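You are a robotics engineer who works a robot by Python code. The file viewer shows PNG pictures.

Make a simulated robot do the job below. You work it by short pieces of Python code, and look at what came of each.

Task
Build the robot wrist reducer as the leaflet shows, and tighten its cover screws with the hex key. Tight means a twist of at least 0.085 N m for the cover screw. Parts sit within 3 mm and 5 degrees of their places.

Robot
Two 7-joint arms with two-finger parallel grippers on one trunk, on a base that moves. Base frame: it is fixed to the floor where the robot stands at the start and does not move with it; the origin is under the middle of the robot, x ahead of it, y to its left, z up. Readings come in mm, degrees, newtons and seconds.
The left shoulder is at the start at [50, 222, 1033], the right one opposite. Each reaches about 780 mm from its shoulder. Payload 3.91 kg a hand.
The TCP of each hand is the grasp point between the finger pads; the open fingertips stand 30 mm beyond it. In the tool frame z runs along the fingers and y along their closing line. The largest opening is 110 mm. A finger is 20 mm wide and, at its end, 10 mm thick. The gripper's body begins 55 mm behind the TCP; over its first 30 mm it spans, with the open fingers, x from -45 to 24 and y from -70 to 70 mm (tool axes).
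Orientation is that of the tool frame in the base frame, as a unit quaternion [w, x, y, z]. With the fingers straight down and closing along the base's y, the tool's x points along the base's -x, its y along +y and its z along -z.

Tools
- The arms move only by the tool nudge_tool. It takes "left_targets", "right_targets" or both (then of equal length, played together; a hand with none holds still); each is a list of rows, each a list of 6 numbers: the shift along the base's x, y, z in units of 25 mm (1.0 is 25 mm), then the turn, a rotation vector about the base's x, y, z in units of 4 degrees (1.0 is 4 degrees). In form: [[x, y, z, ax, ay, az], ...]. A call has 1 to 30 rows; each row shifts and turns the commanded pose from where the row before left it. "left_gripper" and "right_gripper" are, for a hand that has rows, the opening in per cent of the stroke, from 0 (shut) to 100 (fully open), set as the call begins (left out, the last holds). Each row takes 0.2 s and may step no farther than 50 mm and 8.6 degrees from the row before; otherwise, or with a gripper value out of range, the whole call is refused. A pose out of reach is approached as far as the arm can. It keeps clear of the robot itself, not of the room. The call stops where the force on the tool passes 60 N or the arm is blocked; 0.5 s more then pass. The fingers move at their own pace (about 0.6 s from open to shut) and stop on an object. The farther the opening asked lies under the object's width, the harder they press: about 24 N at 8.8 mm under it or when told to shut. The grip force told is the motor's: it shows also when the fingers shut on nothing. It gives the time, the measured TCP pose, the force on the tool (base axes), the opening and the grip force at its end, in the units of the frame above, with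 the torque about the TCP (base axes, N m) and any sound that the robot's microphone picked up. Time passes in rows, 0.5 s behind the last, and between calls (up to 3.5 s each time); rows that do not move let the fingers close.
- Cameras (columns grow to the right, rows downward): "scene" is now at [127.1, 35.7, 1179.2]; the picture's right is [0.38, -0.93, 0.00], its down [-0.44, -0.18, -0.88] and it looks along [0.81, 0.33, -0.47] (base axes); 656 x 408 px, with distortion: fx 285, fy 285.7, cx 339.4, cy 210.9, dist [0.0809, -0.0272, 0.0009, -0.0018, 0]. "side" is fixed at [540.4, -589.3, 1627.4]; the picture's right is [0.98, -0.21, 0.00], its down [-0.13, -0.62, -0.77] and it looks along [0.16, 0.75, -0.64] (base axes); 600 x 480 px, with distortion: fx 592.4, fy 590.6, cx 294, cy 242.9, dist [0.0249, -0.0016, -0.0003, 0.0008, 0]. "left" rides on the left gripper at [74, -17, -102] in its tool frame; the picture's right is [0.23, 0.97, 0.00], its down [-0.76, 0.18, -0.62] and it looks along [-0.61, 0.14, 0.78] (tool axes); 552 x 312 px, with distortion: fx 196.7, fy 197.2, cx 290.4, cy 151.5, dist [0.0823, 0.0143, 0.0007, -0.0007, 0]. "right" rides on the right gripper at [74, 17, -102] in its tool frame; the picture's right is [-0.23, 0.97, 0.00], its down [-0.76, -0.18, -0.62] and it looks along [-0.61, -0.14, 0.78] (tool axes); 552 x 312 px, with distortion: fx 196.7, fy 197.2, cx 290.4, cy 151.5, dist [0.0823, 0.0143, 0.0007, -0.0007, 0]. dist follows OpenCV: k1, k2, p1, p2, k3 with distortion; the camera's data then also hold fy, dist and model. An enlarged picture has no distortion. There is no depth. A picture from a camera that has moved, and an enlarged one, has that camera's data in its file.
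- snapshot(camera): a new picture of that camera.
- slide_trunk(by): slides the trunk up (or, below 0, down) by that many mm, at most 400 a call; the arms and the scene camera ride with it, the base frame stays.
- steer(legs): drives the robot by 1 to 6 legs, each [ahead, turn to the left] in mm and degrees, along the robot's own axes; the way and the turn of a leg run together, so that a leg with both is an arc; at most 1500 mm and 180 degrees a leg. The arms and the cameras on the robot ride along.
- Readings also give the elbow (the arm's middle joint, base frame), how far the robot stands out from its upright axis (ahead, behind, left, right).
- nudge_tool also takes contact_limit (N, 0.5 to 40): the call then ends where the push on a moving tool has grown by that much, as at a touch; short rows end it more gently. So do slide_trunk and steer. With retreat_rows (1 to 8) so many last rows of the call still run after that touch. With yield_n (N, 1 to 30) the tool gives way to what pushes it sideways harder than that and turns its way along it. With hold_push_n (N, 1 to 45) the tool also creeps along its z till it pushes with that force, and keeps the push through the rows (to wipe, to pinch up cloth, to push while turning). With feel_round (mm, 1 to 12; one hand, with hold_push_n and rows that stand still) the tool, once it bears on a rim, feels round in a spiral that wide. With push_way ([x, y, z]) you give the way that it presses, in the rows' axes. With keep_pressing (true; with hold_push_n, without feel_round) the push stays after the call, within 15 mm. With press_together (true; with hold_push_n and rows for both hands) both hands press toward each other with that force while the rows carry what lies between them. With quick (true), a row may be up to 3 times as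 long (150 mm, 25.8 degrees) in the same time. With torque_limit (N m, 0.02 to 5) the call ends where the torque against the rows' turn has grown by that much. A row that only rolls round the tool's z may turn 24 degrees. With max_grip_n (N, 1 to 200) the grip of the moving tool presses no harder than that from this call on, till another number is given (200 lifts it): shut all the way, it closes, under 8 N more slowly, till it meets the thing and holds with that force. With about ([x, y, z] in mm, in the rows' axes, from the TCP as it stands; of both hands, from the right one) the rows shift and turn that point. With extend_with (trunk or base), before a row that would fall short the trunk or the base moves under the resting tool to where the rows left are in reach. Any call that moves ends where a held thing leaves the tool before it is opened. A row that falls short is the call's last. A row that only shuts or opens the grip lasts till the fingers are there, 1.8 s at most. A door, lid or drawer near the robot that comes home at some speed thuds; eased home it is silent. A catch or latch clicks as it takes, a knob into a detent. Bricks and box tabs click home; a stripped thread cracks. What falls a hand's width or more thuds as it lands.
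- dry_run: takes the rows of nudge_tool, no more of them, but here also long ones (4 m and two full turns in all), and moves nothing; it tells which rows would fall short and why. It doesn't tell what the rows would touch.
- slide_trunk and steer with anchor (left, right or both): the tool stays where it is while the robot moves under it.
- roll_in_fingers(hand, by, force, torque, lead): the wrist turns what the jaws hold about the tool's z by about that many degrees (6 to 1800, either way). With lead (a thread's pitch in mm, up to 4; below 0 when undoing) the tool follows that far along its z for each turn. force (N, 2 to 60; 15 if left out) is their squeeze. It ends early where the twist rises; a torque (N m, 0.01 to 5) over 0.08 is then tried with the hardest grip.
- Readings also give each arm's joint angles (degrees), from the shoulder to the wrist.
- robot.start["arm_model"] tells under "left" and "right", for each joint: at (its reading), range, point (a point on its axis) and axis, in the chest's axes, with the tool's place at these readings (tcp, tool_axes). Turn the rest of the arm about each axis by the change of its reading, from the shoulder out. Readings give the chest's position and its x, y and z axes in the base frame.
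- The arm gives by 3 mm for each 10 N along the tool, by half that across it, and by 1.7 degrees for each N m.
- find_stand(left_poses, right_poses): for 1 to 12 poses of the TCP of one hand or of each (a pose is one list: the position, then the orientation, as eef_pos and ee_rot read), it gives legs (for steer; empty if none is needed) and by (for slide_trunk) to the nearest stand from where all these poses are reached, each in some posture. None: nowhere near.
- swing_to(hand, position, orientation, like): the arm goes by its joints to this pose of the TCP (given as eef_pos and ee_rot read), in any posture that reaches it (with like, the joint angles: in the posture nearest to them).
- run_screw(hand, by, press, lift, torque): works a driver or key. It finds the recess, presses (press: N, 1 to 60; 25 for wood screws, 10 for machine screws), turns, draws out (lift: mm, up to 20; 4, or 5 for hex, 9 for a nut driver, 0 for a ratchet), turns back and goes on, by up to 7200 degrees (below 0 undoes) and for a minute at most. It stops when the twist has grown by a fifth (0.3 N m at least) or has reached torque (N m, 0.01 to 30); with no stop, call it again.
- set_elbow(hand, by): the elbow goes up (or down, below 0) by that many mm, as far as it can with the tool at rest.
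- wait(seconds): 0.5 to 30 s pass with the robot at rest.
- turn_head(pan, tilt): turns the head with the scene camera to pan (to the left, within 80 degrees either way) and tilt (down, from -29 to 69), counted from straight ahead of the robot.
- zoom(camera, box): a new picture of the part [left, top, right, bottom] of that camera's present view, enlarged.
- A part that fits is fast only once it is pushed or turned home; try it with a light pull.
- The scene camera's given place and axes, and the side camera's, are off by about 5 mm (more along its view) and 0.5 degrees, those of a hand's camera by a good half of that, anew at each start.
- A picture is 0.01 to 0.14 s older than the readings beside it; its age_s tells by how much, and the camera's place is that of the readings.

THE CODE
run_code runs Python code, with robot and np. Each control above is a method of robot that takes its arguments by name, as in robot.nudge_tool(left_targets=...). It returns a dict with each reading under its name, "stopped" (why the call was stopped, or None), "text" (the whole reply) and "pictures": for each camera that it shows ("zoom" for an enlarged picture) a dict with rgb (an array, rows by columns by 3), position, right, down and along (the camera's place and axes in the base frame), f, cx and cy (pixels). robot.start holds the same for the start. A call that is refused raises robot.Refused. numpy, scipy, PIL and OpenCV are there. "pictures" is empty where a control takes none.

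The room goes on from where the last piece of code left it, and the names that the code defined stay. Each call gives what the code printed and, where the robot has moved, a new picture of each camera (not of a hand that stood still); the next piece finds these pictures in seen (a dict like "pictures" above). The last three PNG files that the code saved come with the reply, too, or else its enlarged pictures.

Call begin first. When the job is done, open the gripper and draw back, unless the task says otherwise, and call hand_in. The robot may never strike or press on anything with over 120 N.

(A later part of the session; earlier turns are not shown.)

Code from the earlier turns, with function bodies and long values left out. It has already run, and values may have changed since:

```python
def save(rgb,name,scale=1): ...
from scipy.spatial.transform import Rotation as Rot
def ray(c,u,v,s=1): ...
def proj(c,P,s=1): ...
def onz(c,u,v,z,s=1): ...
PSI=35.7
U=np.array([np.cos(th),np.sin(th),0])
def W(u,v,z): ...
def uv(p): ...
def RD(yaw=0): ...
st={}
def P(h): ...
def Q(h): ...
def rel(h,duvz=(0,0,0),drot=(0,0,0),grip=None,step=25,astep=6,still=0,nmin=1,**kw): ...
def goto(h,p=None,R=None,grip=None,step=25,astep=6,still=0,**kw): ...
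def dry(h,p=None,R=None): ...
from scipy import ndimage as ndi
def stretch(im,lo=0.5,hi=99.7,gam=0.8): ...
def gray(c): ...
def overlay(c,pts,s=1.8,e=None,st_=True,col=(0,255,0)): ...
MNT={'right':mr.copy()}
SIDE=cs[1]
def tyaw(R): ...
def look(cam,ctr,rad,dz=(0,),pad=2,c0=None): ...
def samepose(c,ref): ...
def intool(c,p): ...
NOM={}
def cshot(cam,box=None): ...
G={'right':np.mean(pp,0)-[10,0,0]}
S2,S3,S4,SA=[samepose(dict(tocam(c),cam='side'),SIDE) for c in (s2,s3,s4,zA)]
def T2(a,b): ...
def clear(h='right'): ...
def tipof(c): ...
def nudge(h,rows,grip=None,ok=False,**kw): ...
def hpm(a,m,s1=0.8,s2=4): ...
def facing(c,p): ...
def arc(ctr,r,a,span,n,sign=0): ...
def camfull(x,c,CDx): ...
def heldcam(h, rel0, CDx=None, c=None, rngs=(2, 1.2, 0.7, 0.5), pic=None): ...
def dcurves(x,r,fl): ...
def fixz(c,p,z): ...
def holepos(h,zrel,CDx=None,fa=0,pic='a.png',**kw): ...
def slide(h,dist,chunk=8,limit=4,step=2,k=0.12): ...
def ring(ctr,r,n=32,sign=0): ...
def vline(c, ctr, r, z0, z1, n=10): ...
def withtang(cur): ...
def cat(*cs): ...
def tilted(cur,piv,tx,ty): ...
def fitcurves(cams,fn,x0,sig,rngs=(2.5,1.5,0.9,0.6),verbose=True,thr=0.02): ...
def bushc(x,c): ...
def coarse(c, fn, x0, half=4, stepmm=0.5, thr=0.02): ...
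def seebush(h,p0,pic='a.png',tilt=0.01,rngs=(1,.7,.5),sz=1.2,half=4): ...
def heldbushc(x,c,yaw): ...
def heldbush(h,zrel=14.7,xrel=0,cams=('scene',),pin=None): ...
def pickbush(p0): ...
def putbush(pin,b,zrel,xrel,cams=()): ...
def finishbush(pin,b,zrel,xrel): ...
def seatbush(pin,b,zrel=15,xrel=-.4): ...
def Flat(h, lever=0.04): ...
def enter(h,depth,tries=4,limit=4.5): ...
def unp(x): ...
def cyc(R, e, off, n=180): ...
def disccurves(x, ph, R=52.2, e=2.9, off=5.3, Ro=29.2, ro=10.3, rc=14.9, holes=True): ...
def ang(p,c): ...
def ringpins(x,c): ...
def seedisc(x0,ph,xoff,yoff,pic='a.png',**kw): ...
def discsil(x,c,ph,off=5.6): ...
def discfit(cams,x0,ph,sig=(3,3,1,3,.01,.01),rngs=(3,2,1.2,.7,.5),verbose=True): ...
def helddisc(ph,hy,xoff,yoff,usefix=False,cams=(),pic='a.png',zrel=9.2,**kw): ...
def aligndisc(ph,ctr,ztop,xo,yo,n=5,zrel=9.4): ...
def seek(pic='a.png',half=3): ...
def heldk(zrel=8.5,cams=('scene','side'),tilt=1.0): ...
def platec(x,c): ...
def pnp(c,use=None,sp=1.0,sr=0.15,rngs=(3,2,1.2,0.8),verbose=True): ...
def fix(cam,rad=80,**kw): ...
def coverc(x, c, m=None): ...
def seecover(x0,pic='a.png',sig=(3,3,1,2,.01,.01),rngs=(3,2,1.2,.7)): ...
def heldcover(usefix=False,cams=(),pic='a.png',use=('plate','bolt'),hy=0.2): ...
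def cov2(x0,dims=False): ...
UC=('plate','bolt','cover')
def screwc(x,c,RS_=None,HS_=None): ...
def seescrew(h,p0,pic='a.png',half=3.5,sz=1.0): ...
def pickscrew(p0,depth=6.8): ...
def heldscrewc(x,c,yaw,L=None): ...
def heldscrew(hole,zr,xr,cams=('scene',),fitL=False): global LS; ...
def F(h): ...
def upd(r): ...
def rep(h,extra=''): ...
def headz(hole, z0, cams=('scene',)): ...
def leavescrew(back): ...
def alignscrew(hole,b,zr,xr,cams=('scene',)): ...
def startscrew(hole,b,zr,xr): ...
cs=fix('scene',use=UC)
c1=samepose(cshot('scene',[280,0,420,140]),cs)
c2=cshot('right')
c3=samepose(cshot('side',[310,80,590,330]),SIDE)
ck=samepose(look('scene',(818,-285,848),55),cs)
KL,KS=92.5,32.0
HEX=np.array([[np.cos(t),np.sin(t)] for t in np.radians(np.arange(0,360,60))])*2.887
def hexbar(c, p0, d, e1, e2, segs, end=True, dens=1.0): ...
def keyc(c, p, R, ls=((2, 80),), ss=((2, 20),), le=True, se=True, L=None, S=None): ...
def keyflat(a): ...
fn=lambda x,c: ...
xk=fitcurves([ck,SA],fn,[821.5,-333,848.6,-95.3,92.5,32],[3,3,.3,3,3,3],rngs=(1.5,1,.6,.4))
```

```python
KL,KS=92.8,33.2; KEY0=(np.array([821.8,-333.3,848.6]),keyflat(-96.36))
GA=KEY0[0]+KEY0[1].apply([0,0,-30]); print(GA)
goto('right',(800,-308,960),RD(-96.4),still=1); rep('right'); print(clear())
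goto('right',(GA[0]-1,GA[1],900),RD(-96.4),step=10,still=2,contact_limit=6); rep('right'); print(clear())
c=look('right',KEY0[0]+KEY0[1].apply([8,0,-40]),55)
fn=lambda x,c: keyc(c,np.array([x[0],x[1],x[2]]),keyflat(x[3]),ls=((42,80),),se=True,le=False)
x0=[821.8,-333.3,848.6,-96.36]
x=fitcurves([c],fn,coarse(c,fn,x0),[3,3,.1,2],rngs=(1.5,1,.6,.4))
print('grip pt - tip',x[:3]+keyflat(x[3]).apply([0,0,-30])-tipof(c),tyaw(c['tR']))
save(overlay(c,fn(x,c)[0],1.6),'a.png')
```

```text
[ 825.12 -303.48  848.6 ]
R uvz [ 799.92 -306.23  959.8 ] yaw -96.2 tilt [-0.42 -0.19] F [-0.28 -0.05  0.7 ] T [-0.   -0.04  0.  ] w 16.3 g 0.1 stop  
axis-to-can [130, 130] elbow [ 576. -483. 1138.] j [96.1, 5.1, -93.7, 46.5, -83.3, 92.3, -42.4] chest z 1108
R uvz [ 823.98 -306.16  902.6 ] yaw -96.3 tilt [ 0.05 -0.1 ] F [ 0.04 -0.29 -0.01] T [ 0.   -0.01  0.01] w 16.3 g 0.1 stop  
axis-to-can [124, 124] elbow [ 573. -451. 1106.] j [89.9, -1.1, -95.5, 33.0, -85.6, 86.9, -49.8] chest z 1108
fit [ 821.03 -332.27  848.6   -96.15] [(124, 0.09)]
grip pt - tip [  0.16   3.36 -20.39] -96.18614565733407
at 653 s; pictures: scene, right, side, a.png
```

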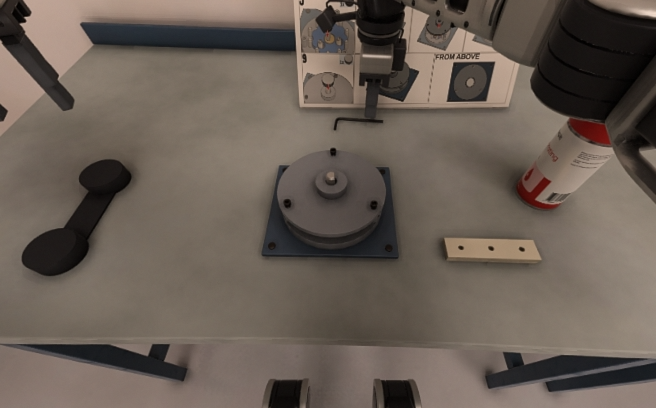

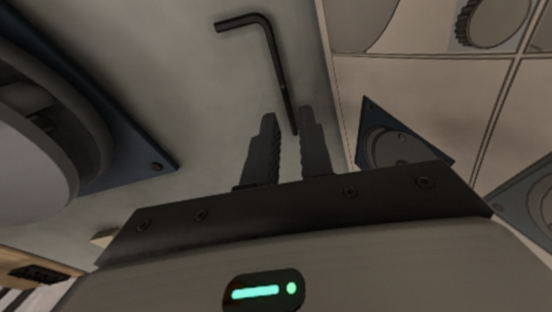

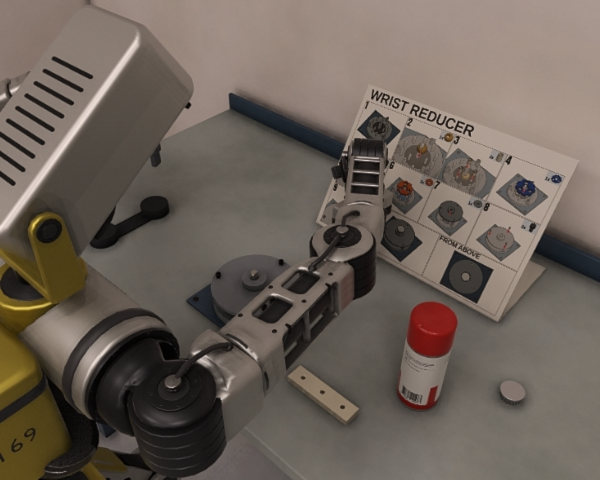

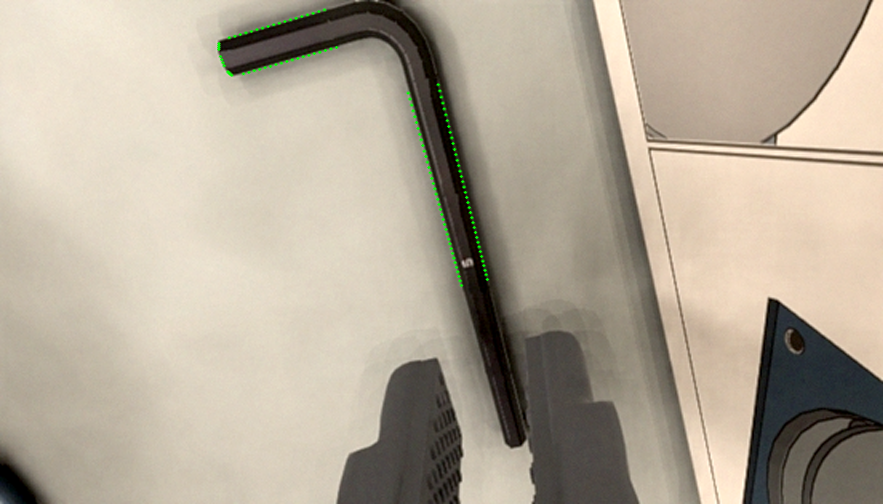

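```python
rel('right',(0,0,-19),step=4,contact_limit=4,still=2); rep('right')
r=rel('right',(0,0,-5),step=0.4,contact_limit=2,still=2,ok=True); rep('right')
upd(robot.wait(seconds=1)); rep('right')
c=look('right',KEY0[0]+KEY0[1].apply([8,0,-40]),55)
x=fitcurves([c],fn,coarse(c,fn,x0),[3,3,.5,2],rngs=(1.5,1,.6,.4))
print('grip pt - tip',x[:3]+keyflat(x[3]).apply([0,0,-30])-tipof(c),tyaw(c['tR']))
save(overlay(c,fn(x,c)[0],1.6),'a.png')
```

```text
R uvz [ 825.03 -305.56  883.  ] yaw -96.3 tilt [ 0.05 -0.1 ] F [-0.09 -0.17 -0.37] T [-0.01  0.01 -0.02] w 16.3 g 0.1 stop  
STOPPED stopped in row 10 (right hand): the force on the tool changed by as much as was asked; the commanded pose now lies on the row's line, as far along as the tool got
R uvz [ 824.25 -305.61  880.9 ] yaw -96.3 tilt [ 0.05 -0.1 ] F [-0.2 -0.1  0.4] T [ 0.04 -0.    0.01] w 16.3 g 0.1 stop stopped in row 10 (right hand): the forc 
R uvz [ 824.44 -305.87  880.9 ] yaw -96.3 tilt [ 0.05 -0.1 ] F [0.13 0.3  0.11] T [ 0.02 -0.03  0.02] w 16.3 g 0.0 stop  
fit [ 821.09 -331.77  848.29  -96.23] [(123, 0.12)]
grip pt - tip [-0.99  3.62  2.64] -96.18530622033009
at 658 s; pictures: scene, right, side, a.png
```

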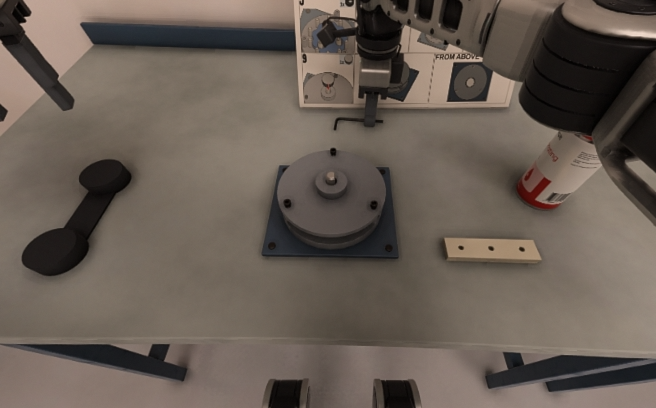

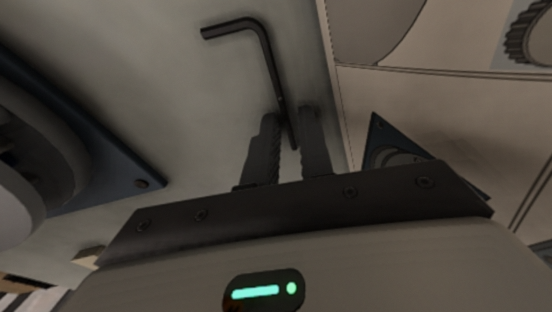

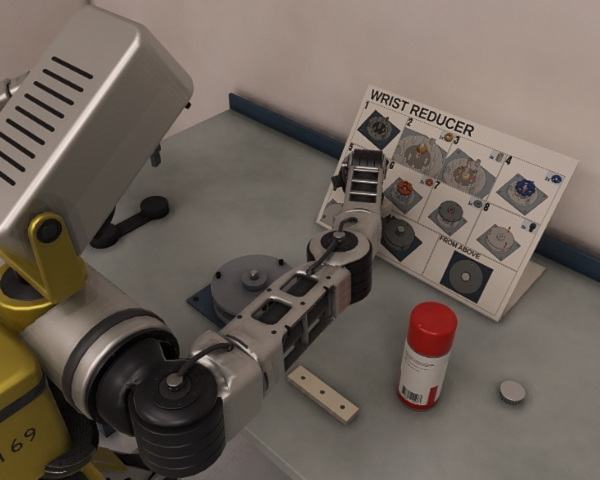

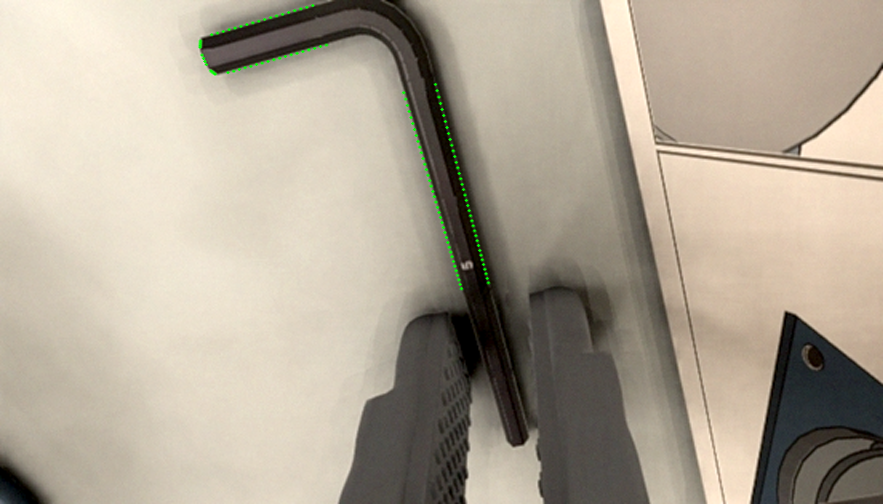

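```python
rel('right',(-1.0,0,0.2),still=2); rep('right')
rel('right',grip=0,still=6); rep('right')
PICK=(uv(P('right')),Q('right'))
rel('right',(0,0,10),step=2.5,still=3); rep('right')
c=cshot('right',[150,0,390,170]); save(stretch(c['rgb']),'a.png',1.6)
c1=look('scene',(818,-285,858),55); save(stretch(c1['rgb']),'b.png',1.6)
```

```text
R uvz [ 821.7  -306.25  878.8 ] yaw -96.3 tilt [ 0.15 -0.06] F [ 0.21  0.45 -0.1 ] T [ 0.02 -0.01  0.03] w 16.3 g 0.1 stop  
R uvz [ 821.77 -306.67  878.8 ] yaw -96.2 tilt [0.17 0.45] F [-0.2   0.15  0.28] T [0.04 0.01 0.  ] w 4.4 g 23.6 stop  
R uvz [ 823.49 -305.31  889.3 ] yaw -96.2 tilt [0.17 0.45] F [ 0.1   0.3  -0.16] T [-0.   -0.02  0.  ] w 4.4 g 23.9 stop
at 662 s; pictures: scene, right, side, a.png, b.png
```

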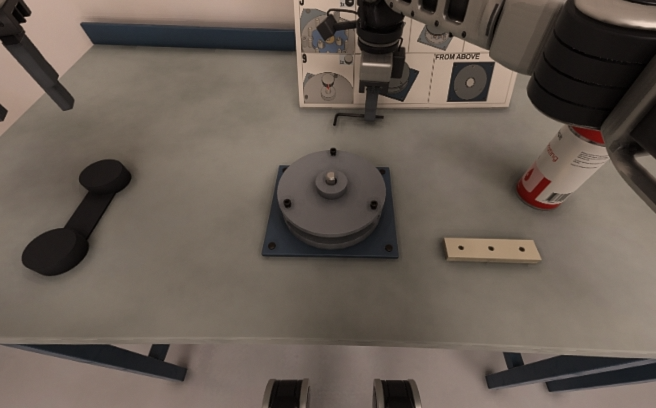

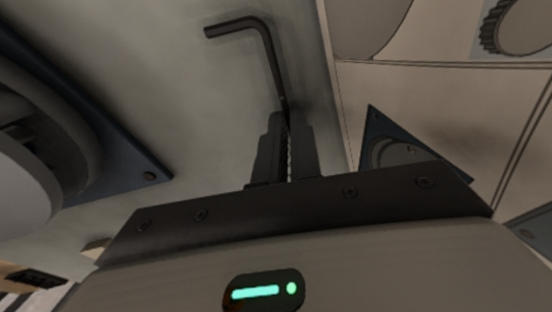

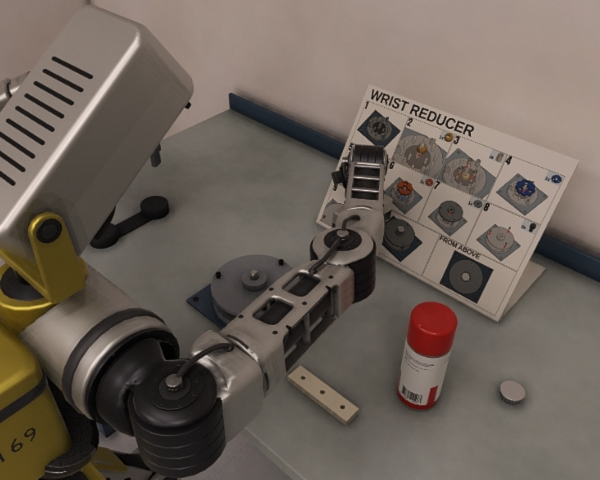

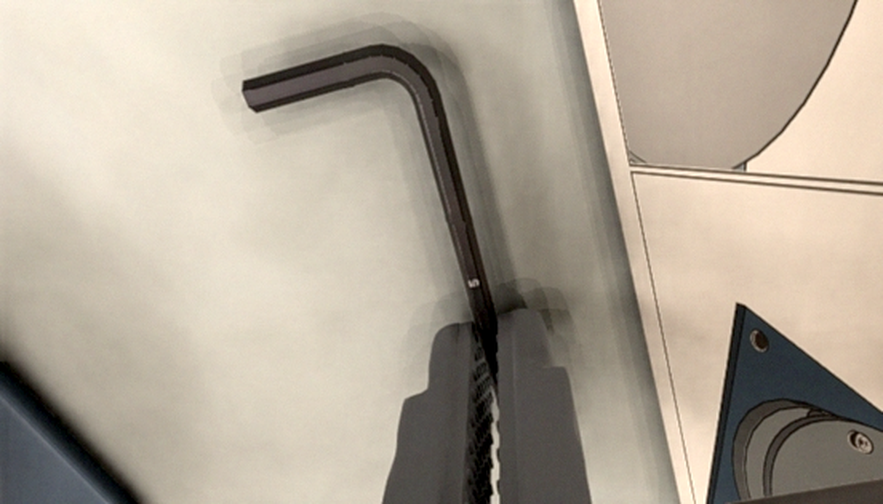

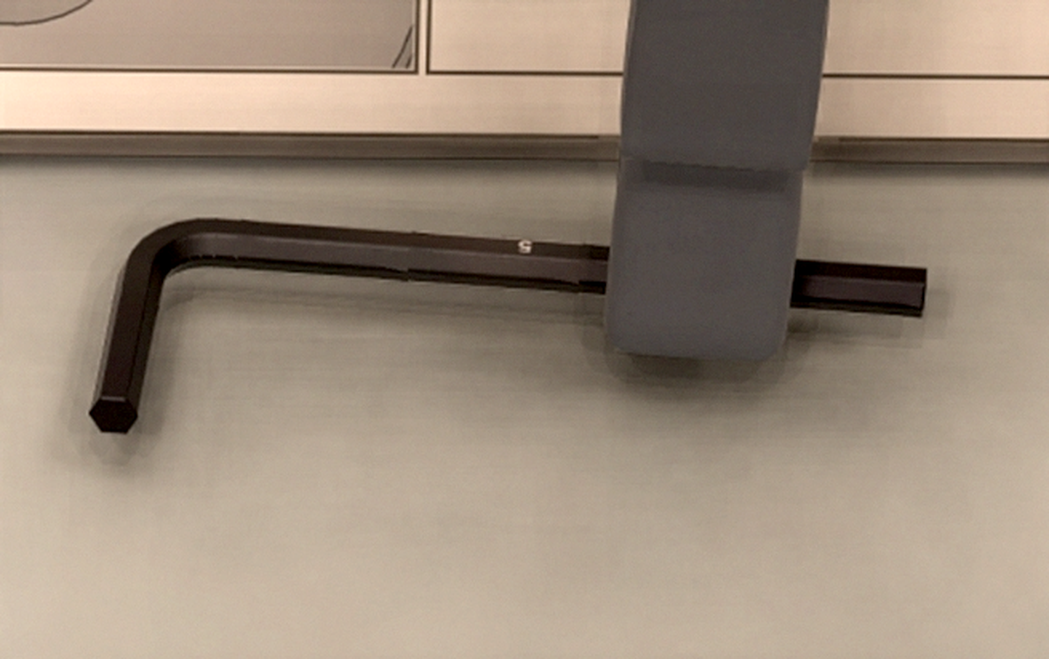

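```python
def keyfit(cams,p0,R0,sp=(2,2,2),sr=(4,4,4),rngs=(1.5,1,.6,.4),opts=None,pic=None):
    # corrections in the key's own frame
    opts=opts or {}
    def pose(x): return p0+R0.apply(x[:3]),R0*Rot.from_rotvec(np.radians(x[3:6]))
    def f(x,c): return keyc(c,*pose(x),**opts.get(c['cam'],{}))
    x=fitcurves(cams,f,np.zeros(6),list(sp)+list(sr),rngs=rngs)
    if pic:
        for c,n in zip(cams,pic): save(overlay(c,f(x,c)[0],1.6),n)
    return pose(x)
OA={'right':dict(ls=((42,80),),le=False),'scene':dict(ls=((1,12),(42,80)))}
KA=(np.array([-26.2+0.44,-0.2,31.4]),Rot.from_matrix(np.c_[[0,-1,0],np.cross([-1,0,0],[0,-1,0]),[-1,0,0]]))
def keyA(c,K=None):
    K=KA if K is None else K; return c['tp']+c['tR'].apply(K[0]),c['tR']*K[1]
def checkA(pic='a.png'):
    c=cshot('right',[180,0,340,130]); p,R=keyA(c); p,R=keyfit([c],p,R,sp=(.3,1,1),sr=(3,1,6),opts=OA,pic=[pic])
    K=(intool(c,p),c['tR'].inv()*R); print('key in right hand',K[0],np.degrees((KA[1].inv()*K[1]).as_rotvec())); return K
K1=checkA(); upd(robot.wait(seconds=3)); K2=checkA(); rep('right')
RT=Rot.from_rotvec(W(0,0,1)*np.radians(PSI)*0)
RA=Rot.from_rotvec(U*np.radians(45))*RD(-90)
RB=Rot.from_rotvec(U*np.radians(-45))*RD(0)
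print(uv(RA.apply([0,0,1])),uv(RA.apply([1,0,0])),uv(RB.apply([0,0,1])),uv(RB.apply([1,0,0])))
print(dry('right',(600,-70,930),RA)); print(dry('left',(600,0,950),RB))
```

```text
fit [ 0.01  0.27  0.3   1.28  0.21 -2.25] [(124, 0.06)]
key in right hand [-26.06  -0.21  31.67] [ 1.28  0.21 -2.25]
fit [ 0.04  0.23  0.3   1.36  0.25 -2.41] [(124, 0.07)]
key in right hand [-26.06  -0.24  31.63] [ 1.36  0.25 -2.41]
R uvz [ 823.4  -305.25  889.1 ] yaw -96.2 tilt [0.17 0.45] F [ 0.06  0.05 -0.38] T [-0.03 -0.    0.01] w 4.4 g 24.3 stop  
[ 0.    0.71 -0.71] [0.   0.71 0.71] [-0.   -0.71 -0.71] [-1.  0.  0.]
every row is in reach
every row is in reach
at 665 s; pictures: scene, side, a.png
```

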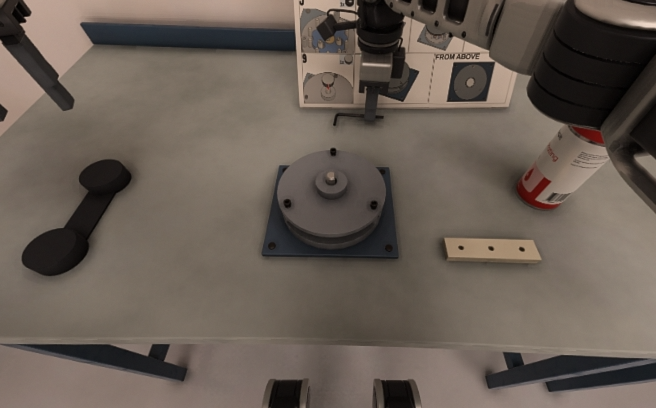

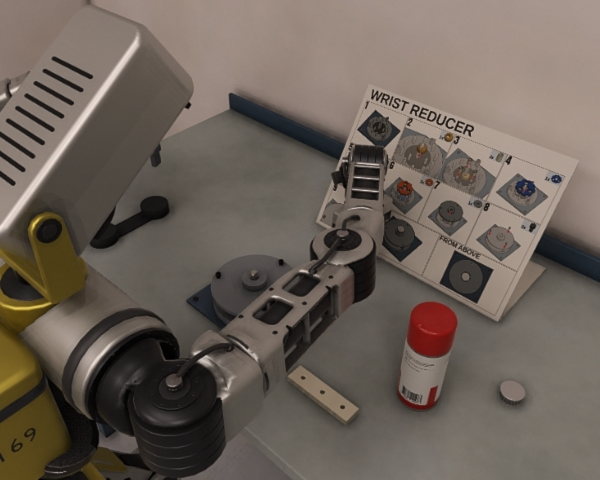

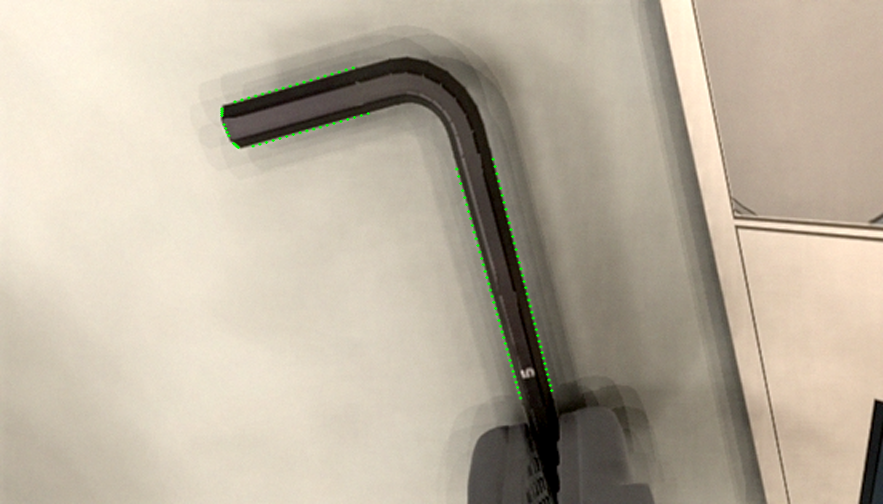

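```python
goto('left',(600,110,1050),RB,grip=18,still=1); rep('left'); print(st['left_joint angles'],uv(np.array(st['left_elbow'])))
goto('right',(785,-295,985),RD(-90),step=12); rep('right'); print(clear())
goto('right',(600,-75,985),RA,step=15,astep=4); rep('right'); print(clear())
goto('right',(600,-65,935),RA,step=12,still=2); rep('right'); print(clear())
K2=checkA()
```

```text
L uvz [ 600.77  110.49 1050.1 ] yaw -0.1 tilt [  0.12 -40.53] F [-0.13  0.34 -0.6 ] T [-0.04  0.04  0.02] w 20.2 g 0.1 stop  
[82.3, 84.8, -67.4, 92.9, -45.3, 95.0, -164.0] [ 321.55  266.18 1107.2 ]
R uvz [ 785.2  -295.53  985.1 ] yaw -90.1 tilt [-0.15 -0.21] F [-0.29 -0.41  0.3 ] T [0.02 0.04 0.01] w 4.4 g 24.2 stop  
axis-to-can [140, 140] elbow [ 569. -486. 1149.] j [98.6, 6.0, -92.2, 51.6, -82.5, 94.6, -44.2] chest z 1108
R uvz [600.09 -74.84 986.1 ] yaw -90.3 tilt [ 0.48 40.21] F [-0.24  0.18  0.2 ] T [-0.01 -0.01 -0.01] w 4.4 g 24.1 stop  
axis-to-can [84, 84] elbow [ 576. -492. 1085.] j [85.2, 7.3, -82.6, 96.7, -93.5, 52.6, -1.0] chest z 1108
R uvz [599.18 -63.6  936.1 ] yaw -89.9 tilt [ 0.08 40.6 ] F [ 0.15 -0.08 -0.28] T [-0.03 -0.02  0.01] w 4.4 g 24.1 stop  
axis-to-can [77, 77] elbow [ 571. -486. 1060.] j [81.0, 5.8, -87.4, 94.5, -97.1, 47.2, -2.6] chest z 1105
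fit [-0.01  0.18  0.34  1.32  0.2  -2.  ] [(124, 0.08)]
key in right hand [-26.1   -0.19  31.58] [ 1.32  0.2  -2.  ]
at 676 s; pictures: scene, right, left, side, a.png
```

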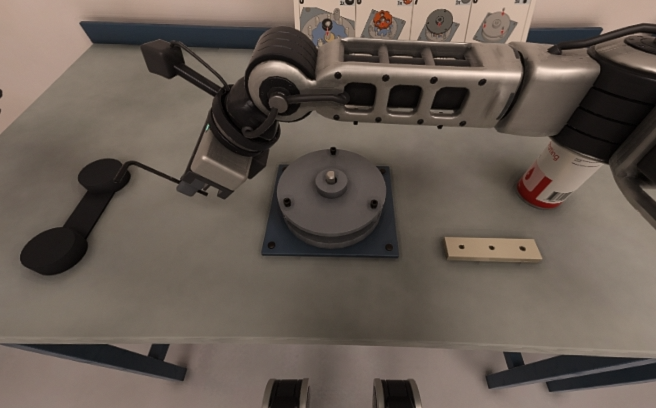

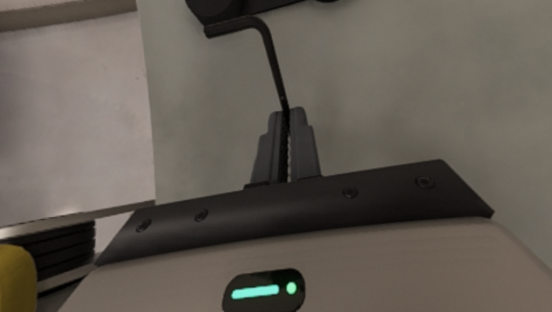

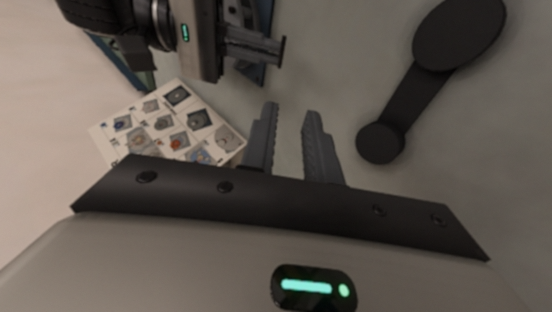

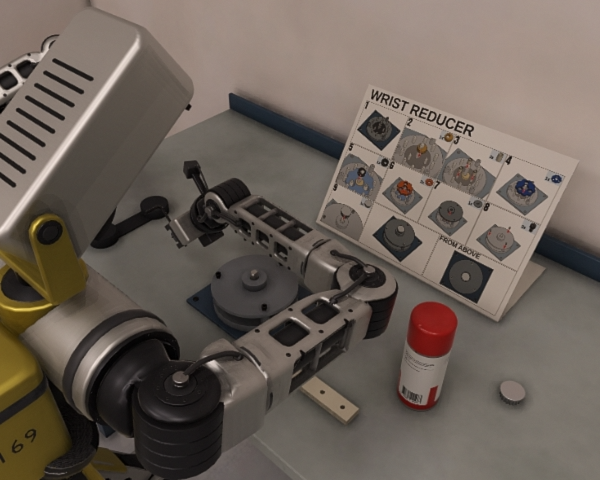

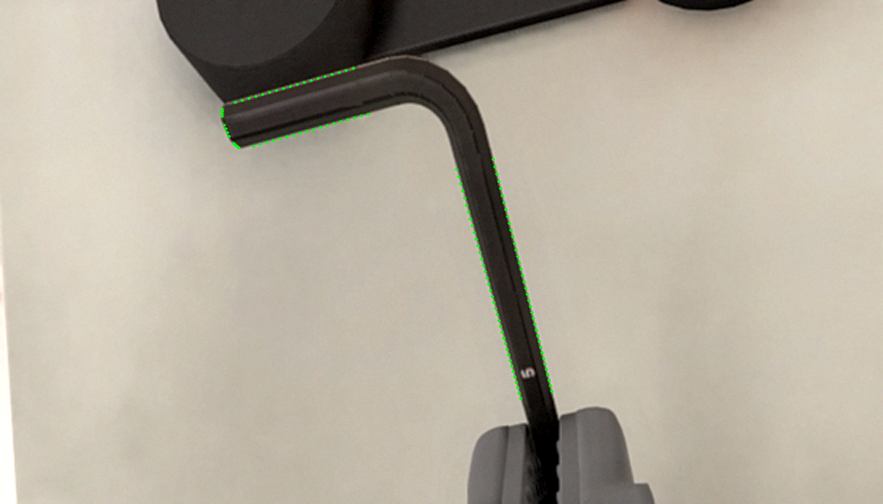

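```python
upd(robot.set_elbow(hand='right',by=50)); rep('right'); print(clear())
zB=RB.apply([0,0,1])
rows=[[0,0,0]+list(-zB*20/4)]*9
nudge('left',rows); rep('left'); print(st['left_joint angles'])
FL=Rot.from_rotvec([0,0,np.pi])
cA=cshot('right'); pk,Rk=keyA(cA,K2)
print('key',pk,Rk.as_matrix())
# left tool pose in table frame: same z as key, flipped
TZ=90.0
def toW(Rt): return Rot.from_rotvec([0,0,np.radians(PSI)])*Rt
RBt=Rk*FL; pB=pk-Rk.apply([0,0,TZ]); print(pB)
goto('left',pB-Rk.apply([0,0,50]),toW(RBt),step=15,still=2); rep('left'); print(st['left_joint angles'])
rep('right')
```

```text
R uvz [599.43 -63.77 936.2 ] yaw -89.8 tilt [-0.05 40.75] F [-0.31 -0.27  0.4 ] T [0.02 0.01 0.02] w 4.4 g 23.8 stop  
axis-to-can [107, 107] elbow [ 575. -482. 1110.] j [90.5, 5.4, -98.0, 94.4, -88.9, 36.9, -1.9] chest z 1108
L uvz [ 600.91  110.51 1049.7 ] yaw -179.9 tilt [  0.12 -40.52] F [0.54 0.23 0.4 ] T [-0.01 -0.03  0.  ] w 20.2 g 0.0 stop  
[82.7, 84.8, -68.0, 93.0, -45.4, 94.8, 16.2]
key [600.18 -59.99 893.7 ] [[-1.   -0.03  0.  ]
 [-0.02  0.69 -0.72]
 [ 0.02 -0.72 -0.69]]
[600.09   4.86 956.11]
L uvz [600.59  40.67 990.5 ] yaw -178.6 tilt [  0.07 -41.14] F [-0.06 -0.48 -0.04] T [-0.01 -0.    0.01] w 20.2 g 0.1 stop  
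[75.5, 84.1, -71.8, 105.7, -47.2, 77.8, 20.0]
R uvz [599.26 -63.66 936.4 ] yaw -89.9 tilt [ 0.15 40.73] F [ 0.01  0.31 -0.18] T [-0.02 -0.02  0.02] w 4.4 g 23.5 stop
at 681 s; pictures: scene, left, side
```

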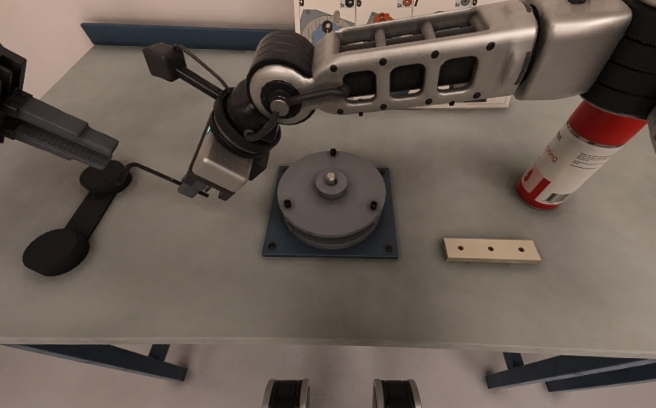

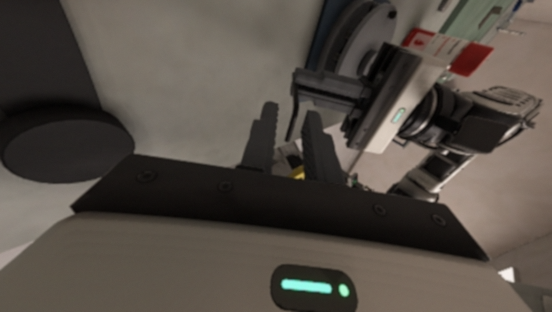

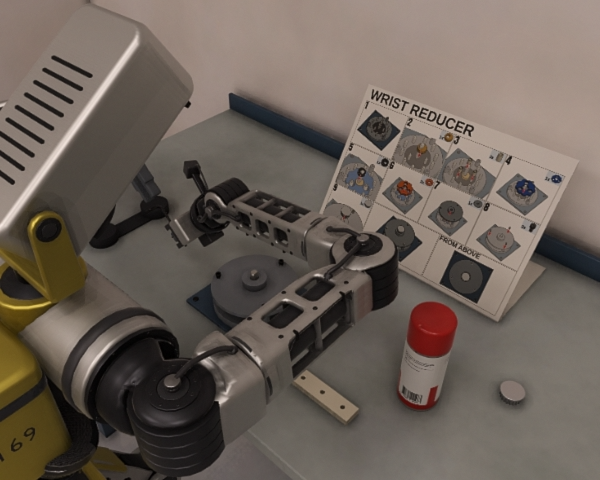

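```python
cA=cshot('right'); pk,Rk=keyA(cA,K2)
cB=look('left',pk-Rk.apply([-8,0,45]),50,(-30,30))
OB={'left':dict(ls=((1,8),(45,80)),le=False)}
print('predicted in left tool',intool(cB,pk),np.degrees((FL.inv()*cB['tR'].inv()*Rk).as_rotvec()))
p,R=keyfit([cB],pk,Rk,sp=(1,2,2),sr=(2,.3,3),opts=OB,pic=['a.png'])
print('fitted in left tool',intool(cB,p),np.degrees((FL.inv()*cB['tR'].inv()*R).as_rotvec()))
c=cshot('right',[180,0,340,130]); save(stretch(c['rgb']),'b.png',1.6)
```

```text
predicted in left tool [  0.79   0.7  141.41] [ 0.26 -0.11 -0.16]
fit [-0.49 -0.87  1.4   1.61  0.05 -9.3 ] [(44, 0.15)]
fitted in left tool [  1.28   1.58 142.81] [ 1.88 -0.05 -9.45]
at 681 s; pictures: a.png, b.png
```

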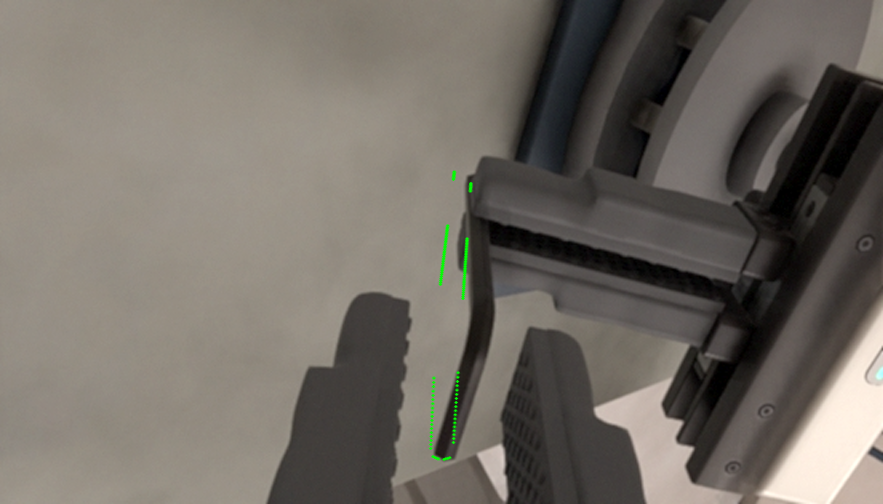

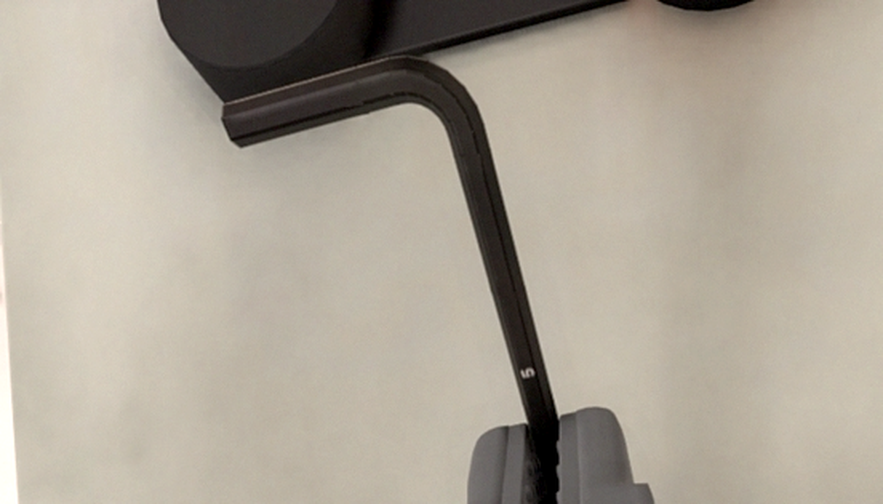

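```python
def fingerpts(c,w):
    g=G[c['cam']]; o=[]
    for sy in(1,-1):
        for y in(w/2,w/2+10):
            for x in(-10,10):
                for z in np.arange(-20,0.1,1): o.append([g[0]+x,g[1]+sy*y,g[2]+z])
            for x in np.arange(-10,10.1,1): o.append([g[0]+x,g[1]+sy*y,g[2]])
    return c['tp']+c['tR'].apply(o)
im=overlay(cB,np.r_[fingerpts(cA,4.4),fingerpts(cB,20.2),keyc(cB,pk,Rk)[0]],1.6); save(im,'a.png')
print(cA['tp'],uv(P('right')),cB['tp'],uv(P('left')))
print(MNT,NOM)
c=look('scene',pk-Rk.apply([-8,0,60]),60,(-40,40)); save(overlay(c,np.r_[fingerpts(cA,4.4),fingerpts(cB,20.2),keyc(c,pk,Rk)[0]],1.6),'b.png')
```

```text
[600.24 -64.03 934.47] [599.26 -63.66 936.4 ] [599.52  41.92 991.74] [600.59  40.67 990.5 ]
{'right': array([ 0.69, -1.86, -1.31, -0.06,  0.1 ,  0.17]), 'scene': array([-5.62, -6.01,  4.78,  0.13, -0.12, -0.07]), 'side': array([-1.45,  0.65, -1.78, -0.39,  0.28,  0.32]), 'left': array([ 1.02,  0.32,  1.72,  0.17, -0.26,  0.31])} {'left': (array([  74.,  -17., -102.]), array([[ 0.23, -0.76, -0.61],
       [ 0.97,  0.18,  0.14],
       [ 0.  , -0.62,  0.78]])), 'right': (array([  74.,   17., -102.]), array([[-0.23, -0.76, -0.61],
       [ 0.97, -0.18, -0.14],
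       [-0.  , -0.62,  0.78]]))}
at 681 s; pictures: a.png, b.png
```

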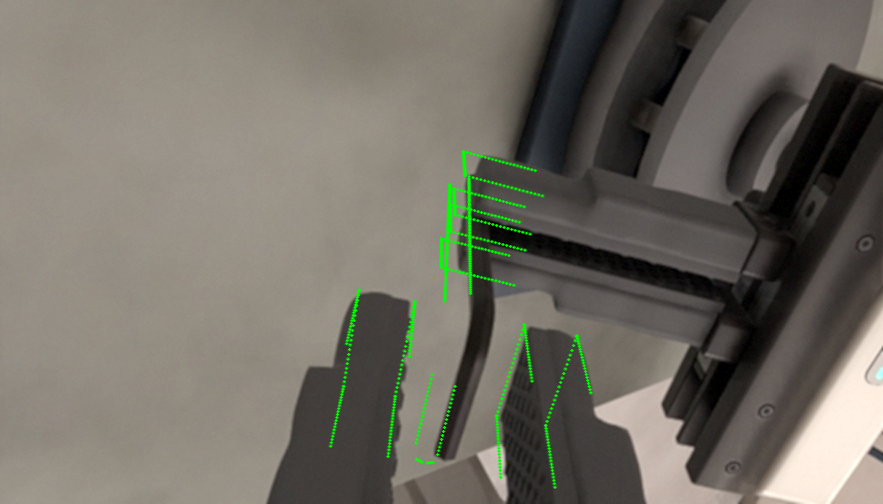

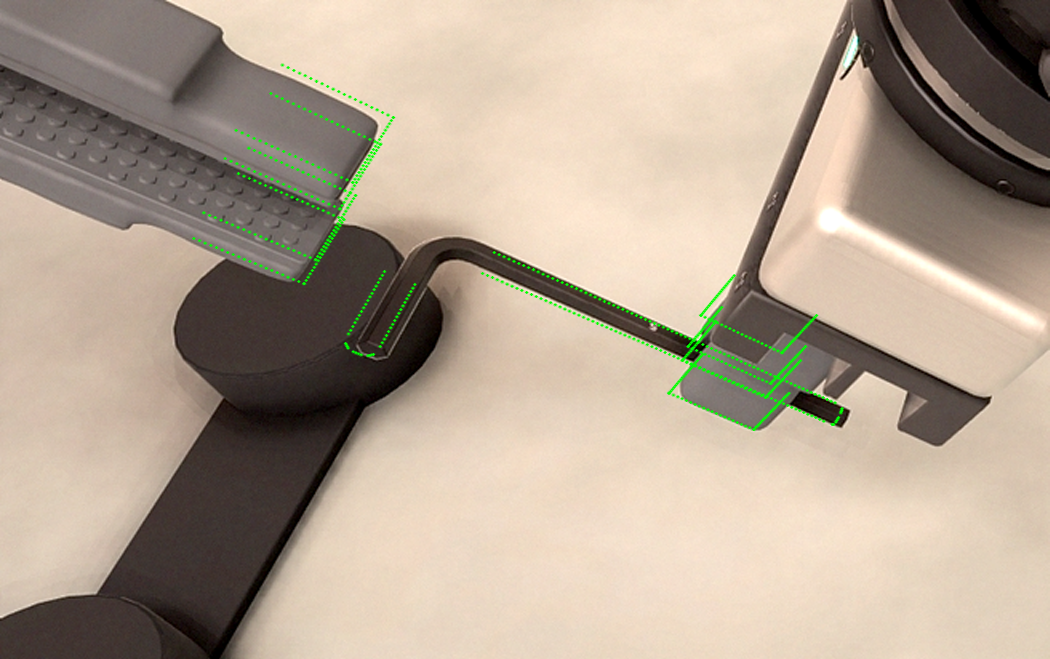

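```python
def coarsekey(c,p,R,opt,half=6):
    g=gray(c); E=np.sqrt(sum(ndi.gaussian_gradient_magnitude(g[...,k],1.5)**2 for k in range(3))); E=np.minimum(E,np.percentile(E,98))
    pts=keyc(c,p,R,**opt)[0]; best=(-1,None); e1,e2=np.array(c['right']),np.array(c['down'])
    for a in np.arange(-half,half+.01,.5):
        for b in np.arange(-half,half+.01,.5):
            d=a*e1+b*e2; q=proj(c,pts+d); s=ndi.map_coordinates(E,[q[:,1],q[:,0]],order=1).mean()
            if s>best[0]: best=(s,d)
    return p+best[1]
OB={'left':dict(ls=((60,82),),le=False)}
p1=coarsekey(cB,pk,Rk,OB['left']); print(p1-pk)
p,R=keyfit([cB],p1,Rk,sp=(1,2,2),sr=(.5,.3,2),opts=OB,pic=['a.png'],rngs=(1,.6,.4))
kt=intool(cB,p); print('fitted in left tool',kt,np.degrees((FL.inv()*cB['tR'].inv()*R).as_rotvec()))
bend=intool(cB,p-R.apply([0,0,KL])); print('bend',bend)
```

```text
[ 1.64 -3.53  3.18]
fit [ 0.62  0.04  0.8  -0.19 -0.07  0.87] [(84, 0.1)]
fitted in left tool [  1.66   5.46 142.53] [ 0.07 -0.18  0.71]
bend [ 1.37  5.34 49.73]
at 681 s; pictures: a.png
```

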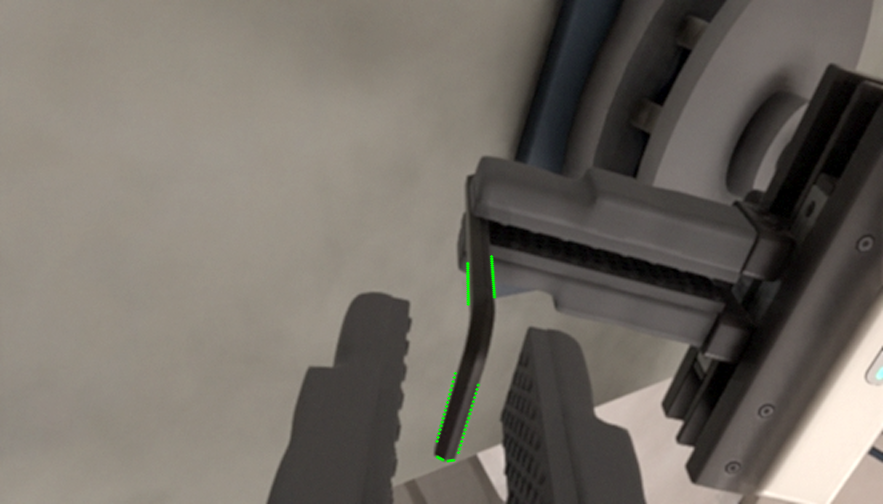

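```python
def trel(h,d=(0,0,0),rot=(0,0,0),**kw):
    R=Q(h); return rel(h,uv(R.apply(d)),uv(R.apply(rot)),**kw)
trel('left',(1.0,4.9,8),step=5,still=1); rep('left')
trel('left',(0,0,52),step=5,contact_limit=4,still=2); rep('left'); rep('right')
cA=cshot('right',[180,0,340,130]); save(stretch(cA['rgb']),'b.png',1.6)
cB=cshot('left',[220,50,370,200])
p=cB['tp']+cB['tR'].apply([.5,.5,82.5]); R=cB['tR']*FL
OB={'left':dict(ls=((40,50),),ss=(),se=False,le=False)}
save(overlay(cB,np.r_[keyc(cB,p,R)[0]],1.6),'a.png')
cS=look('scene',p-R.apply([-8,0,60]),50,(-30,30)); save(stretch(cS['rgb']),'c.png',1.6)
```

```text
L uvz [600.53  31.85 989.  ] yaw -178.8 tilt [ -0.14 -41.04] F [0.43 0.43 0.2 ] T [-0.    0.01 -0.01] w 20.2 g 0.3 stop  
L uvz [601.17  -5.31 952.6 ] yaw -178.8 tilt [ -0.17 -41.11] F [0.   0.09 0.1 ] T [ 0.   -0.01 -0.01] w 20.2 g 0.1 stop  
R uvz [599.26 -63.66 936.4 ] yaw -89.9 tilt [ 0.15 40.73] F [ 0.34 -0.01 -0.41] T [ 0.02 -0.03 -0.02] w 4.4 g 23.8 stop
at 685 s; pictures: scene, left, side, b.png, a.png, c.png
```

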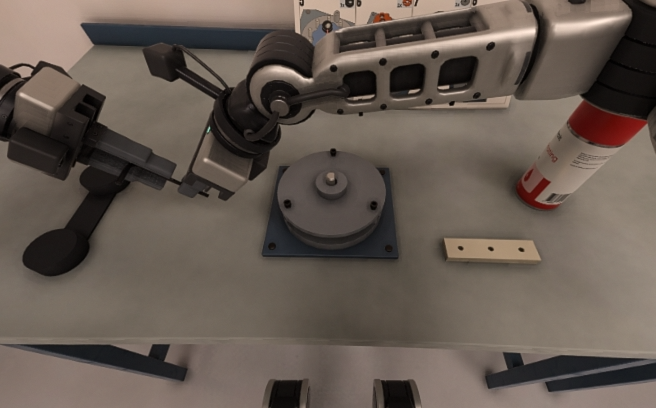

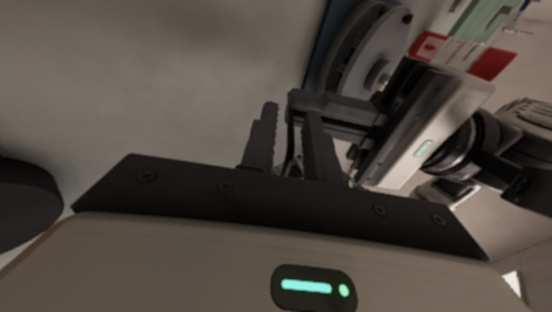

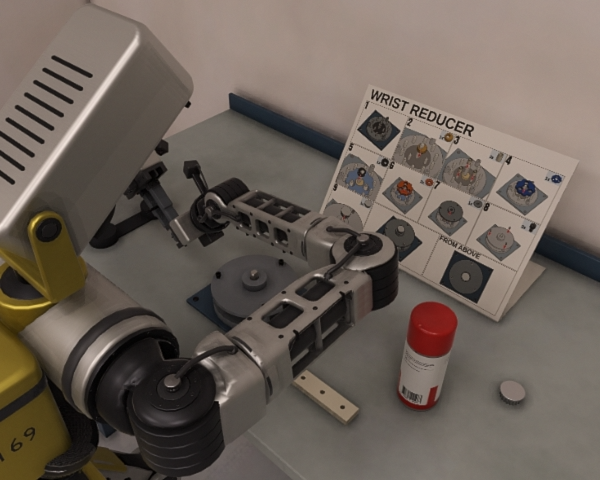

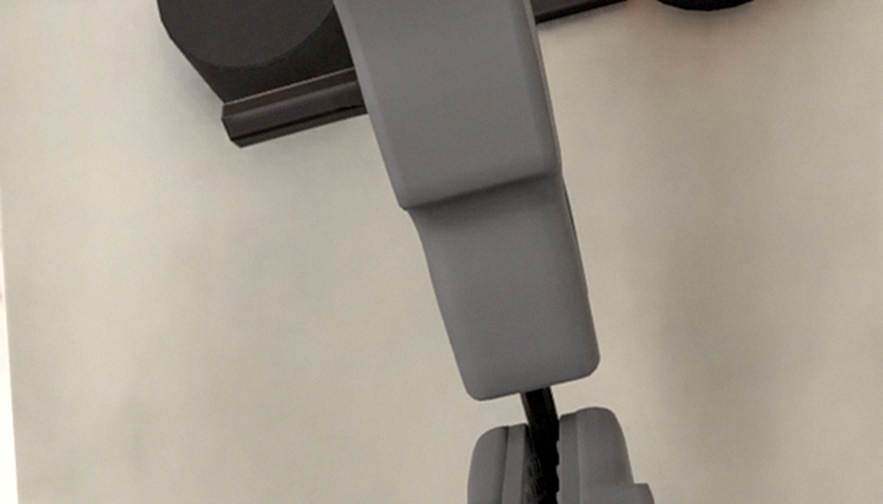

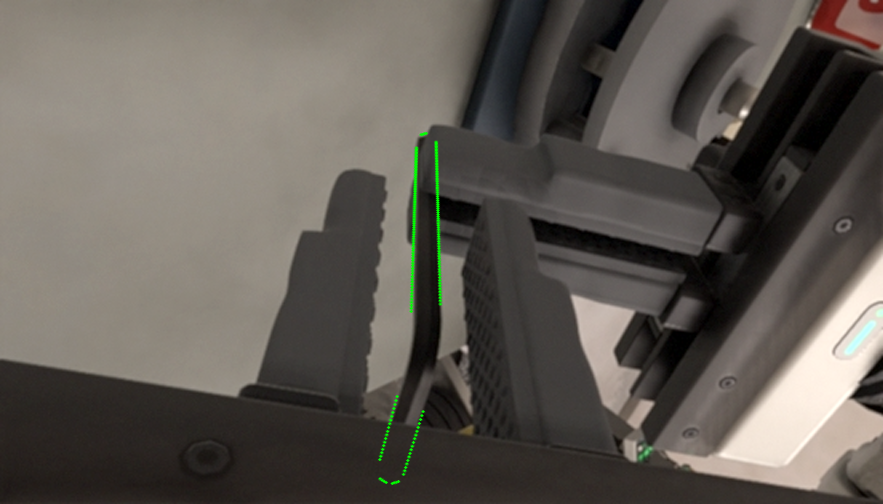

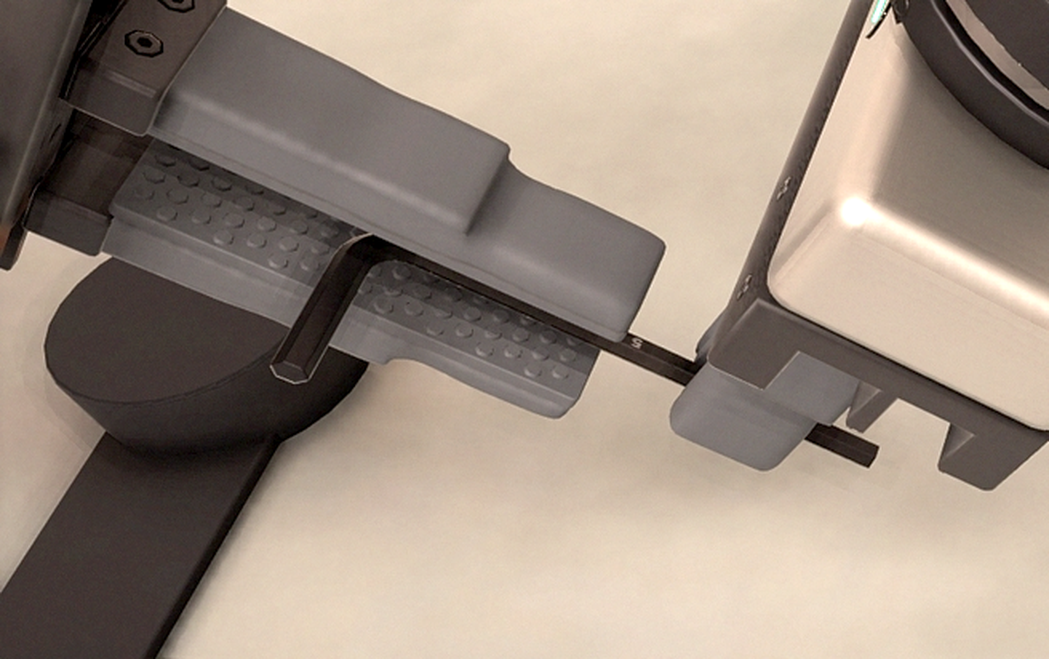

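```python
pk,Rk=keyA(cA,K2)
def onkey(c,px,py,y):
    o,d=ray(c,px,py,1.6); o=Rk.inv().apply(o-pk); d=Rk.inv().apply(d); return o+d*(y-o[1])/d[1]
print('cam in key frame',Rk.inv().apply(cA['position']-pk))
sg=np.sign(Rk.inv().apply(cA['position']-pk)[1])
for nm,px,py,y in [('L tip',463,380,19),('L mid',436,280,19),('L up',393,185,25),('L top',336,2,25),('R tip',597,350,11),('R mid',579,255,11),('R up',558,150,11),('R top',531,2,11),('tip',535,388,10.5)]:
    print(nm,onkey(cA,px,py,sg*y))
def sil(c,rows):
    g=np.asarray(c['rgb'],float).mean(2); out=[]
    for r in rows:
        prof=ndi.gaussian_filter1d(g[r],1,order=1); 
        out.append((r*1.6,np.argmin(prof[200:330])+200,np.argmax(prof[320:400])+320))
    return out
for r,a,b in sil(cA,[10,20,30,60,90,110,150,170,190,210,225]):
    print(r,onkey(cA,a*1.6+.3,r+.3,sg*(19 if r>220 else 24)),onkey(cA,b*1.6+.3,r+.3,sg*11))
```

```text
cam in key frame [ -13.32 -136.32  -99.09]
L tip [  8.34 -19.   -54.83]
L mid [  7.64 -19.   -69.86]
L up [  8.12 -25.   -83.6 ]
L top [   7.82  -25.   -102.51]
R tip [-12.39 -11.   -51.5 ]
R mid [-12.67 -11.   -66.31]
R up [-12.8  -11.   -80.53]
R top [-13.27 -11.   -97.4 ]
tip [ -1.16 -10.5  -47.47]
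16.0 [   9.71  -24.   -101.6 ] [-17.52 -11.   -94.9 ]
32.0 [-10.84 -24.   -95.26] [-13.35 -11.   -94.16]
48.0 [  6.8  -24.   -97.83] [-13.34 -11.   -92.41]
96.0 [  6.9  -24.   -92.98] [-13.3  -11.   -86.95]
144.0 [  8.52 -24.   -88.17] [-13.05 -11.   -81.18]
176.0 [  8.44 -24.   -84.51] [-12.58 -11.   -77.2 ]
240.0 [  7.94 -19.   -75.37] [-12.96 -11.   -68.37]
272.0 [  8.24 -19.   -71.08] [-12.92 -11.   -63.69]
304.0 [  8.56 -19.   -66.6 ] [-12.64 -11.   -58.86]
336.0 [  8.43 -19.   -61.78] [-12.6  -11.   -53.72]
360.0 [  8.62 -19.   -58.08] [-12.31 -11.   -49.77]
at 685 s; pictures: none, as the robot has not moved
```

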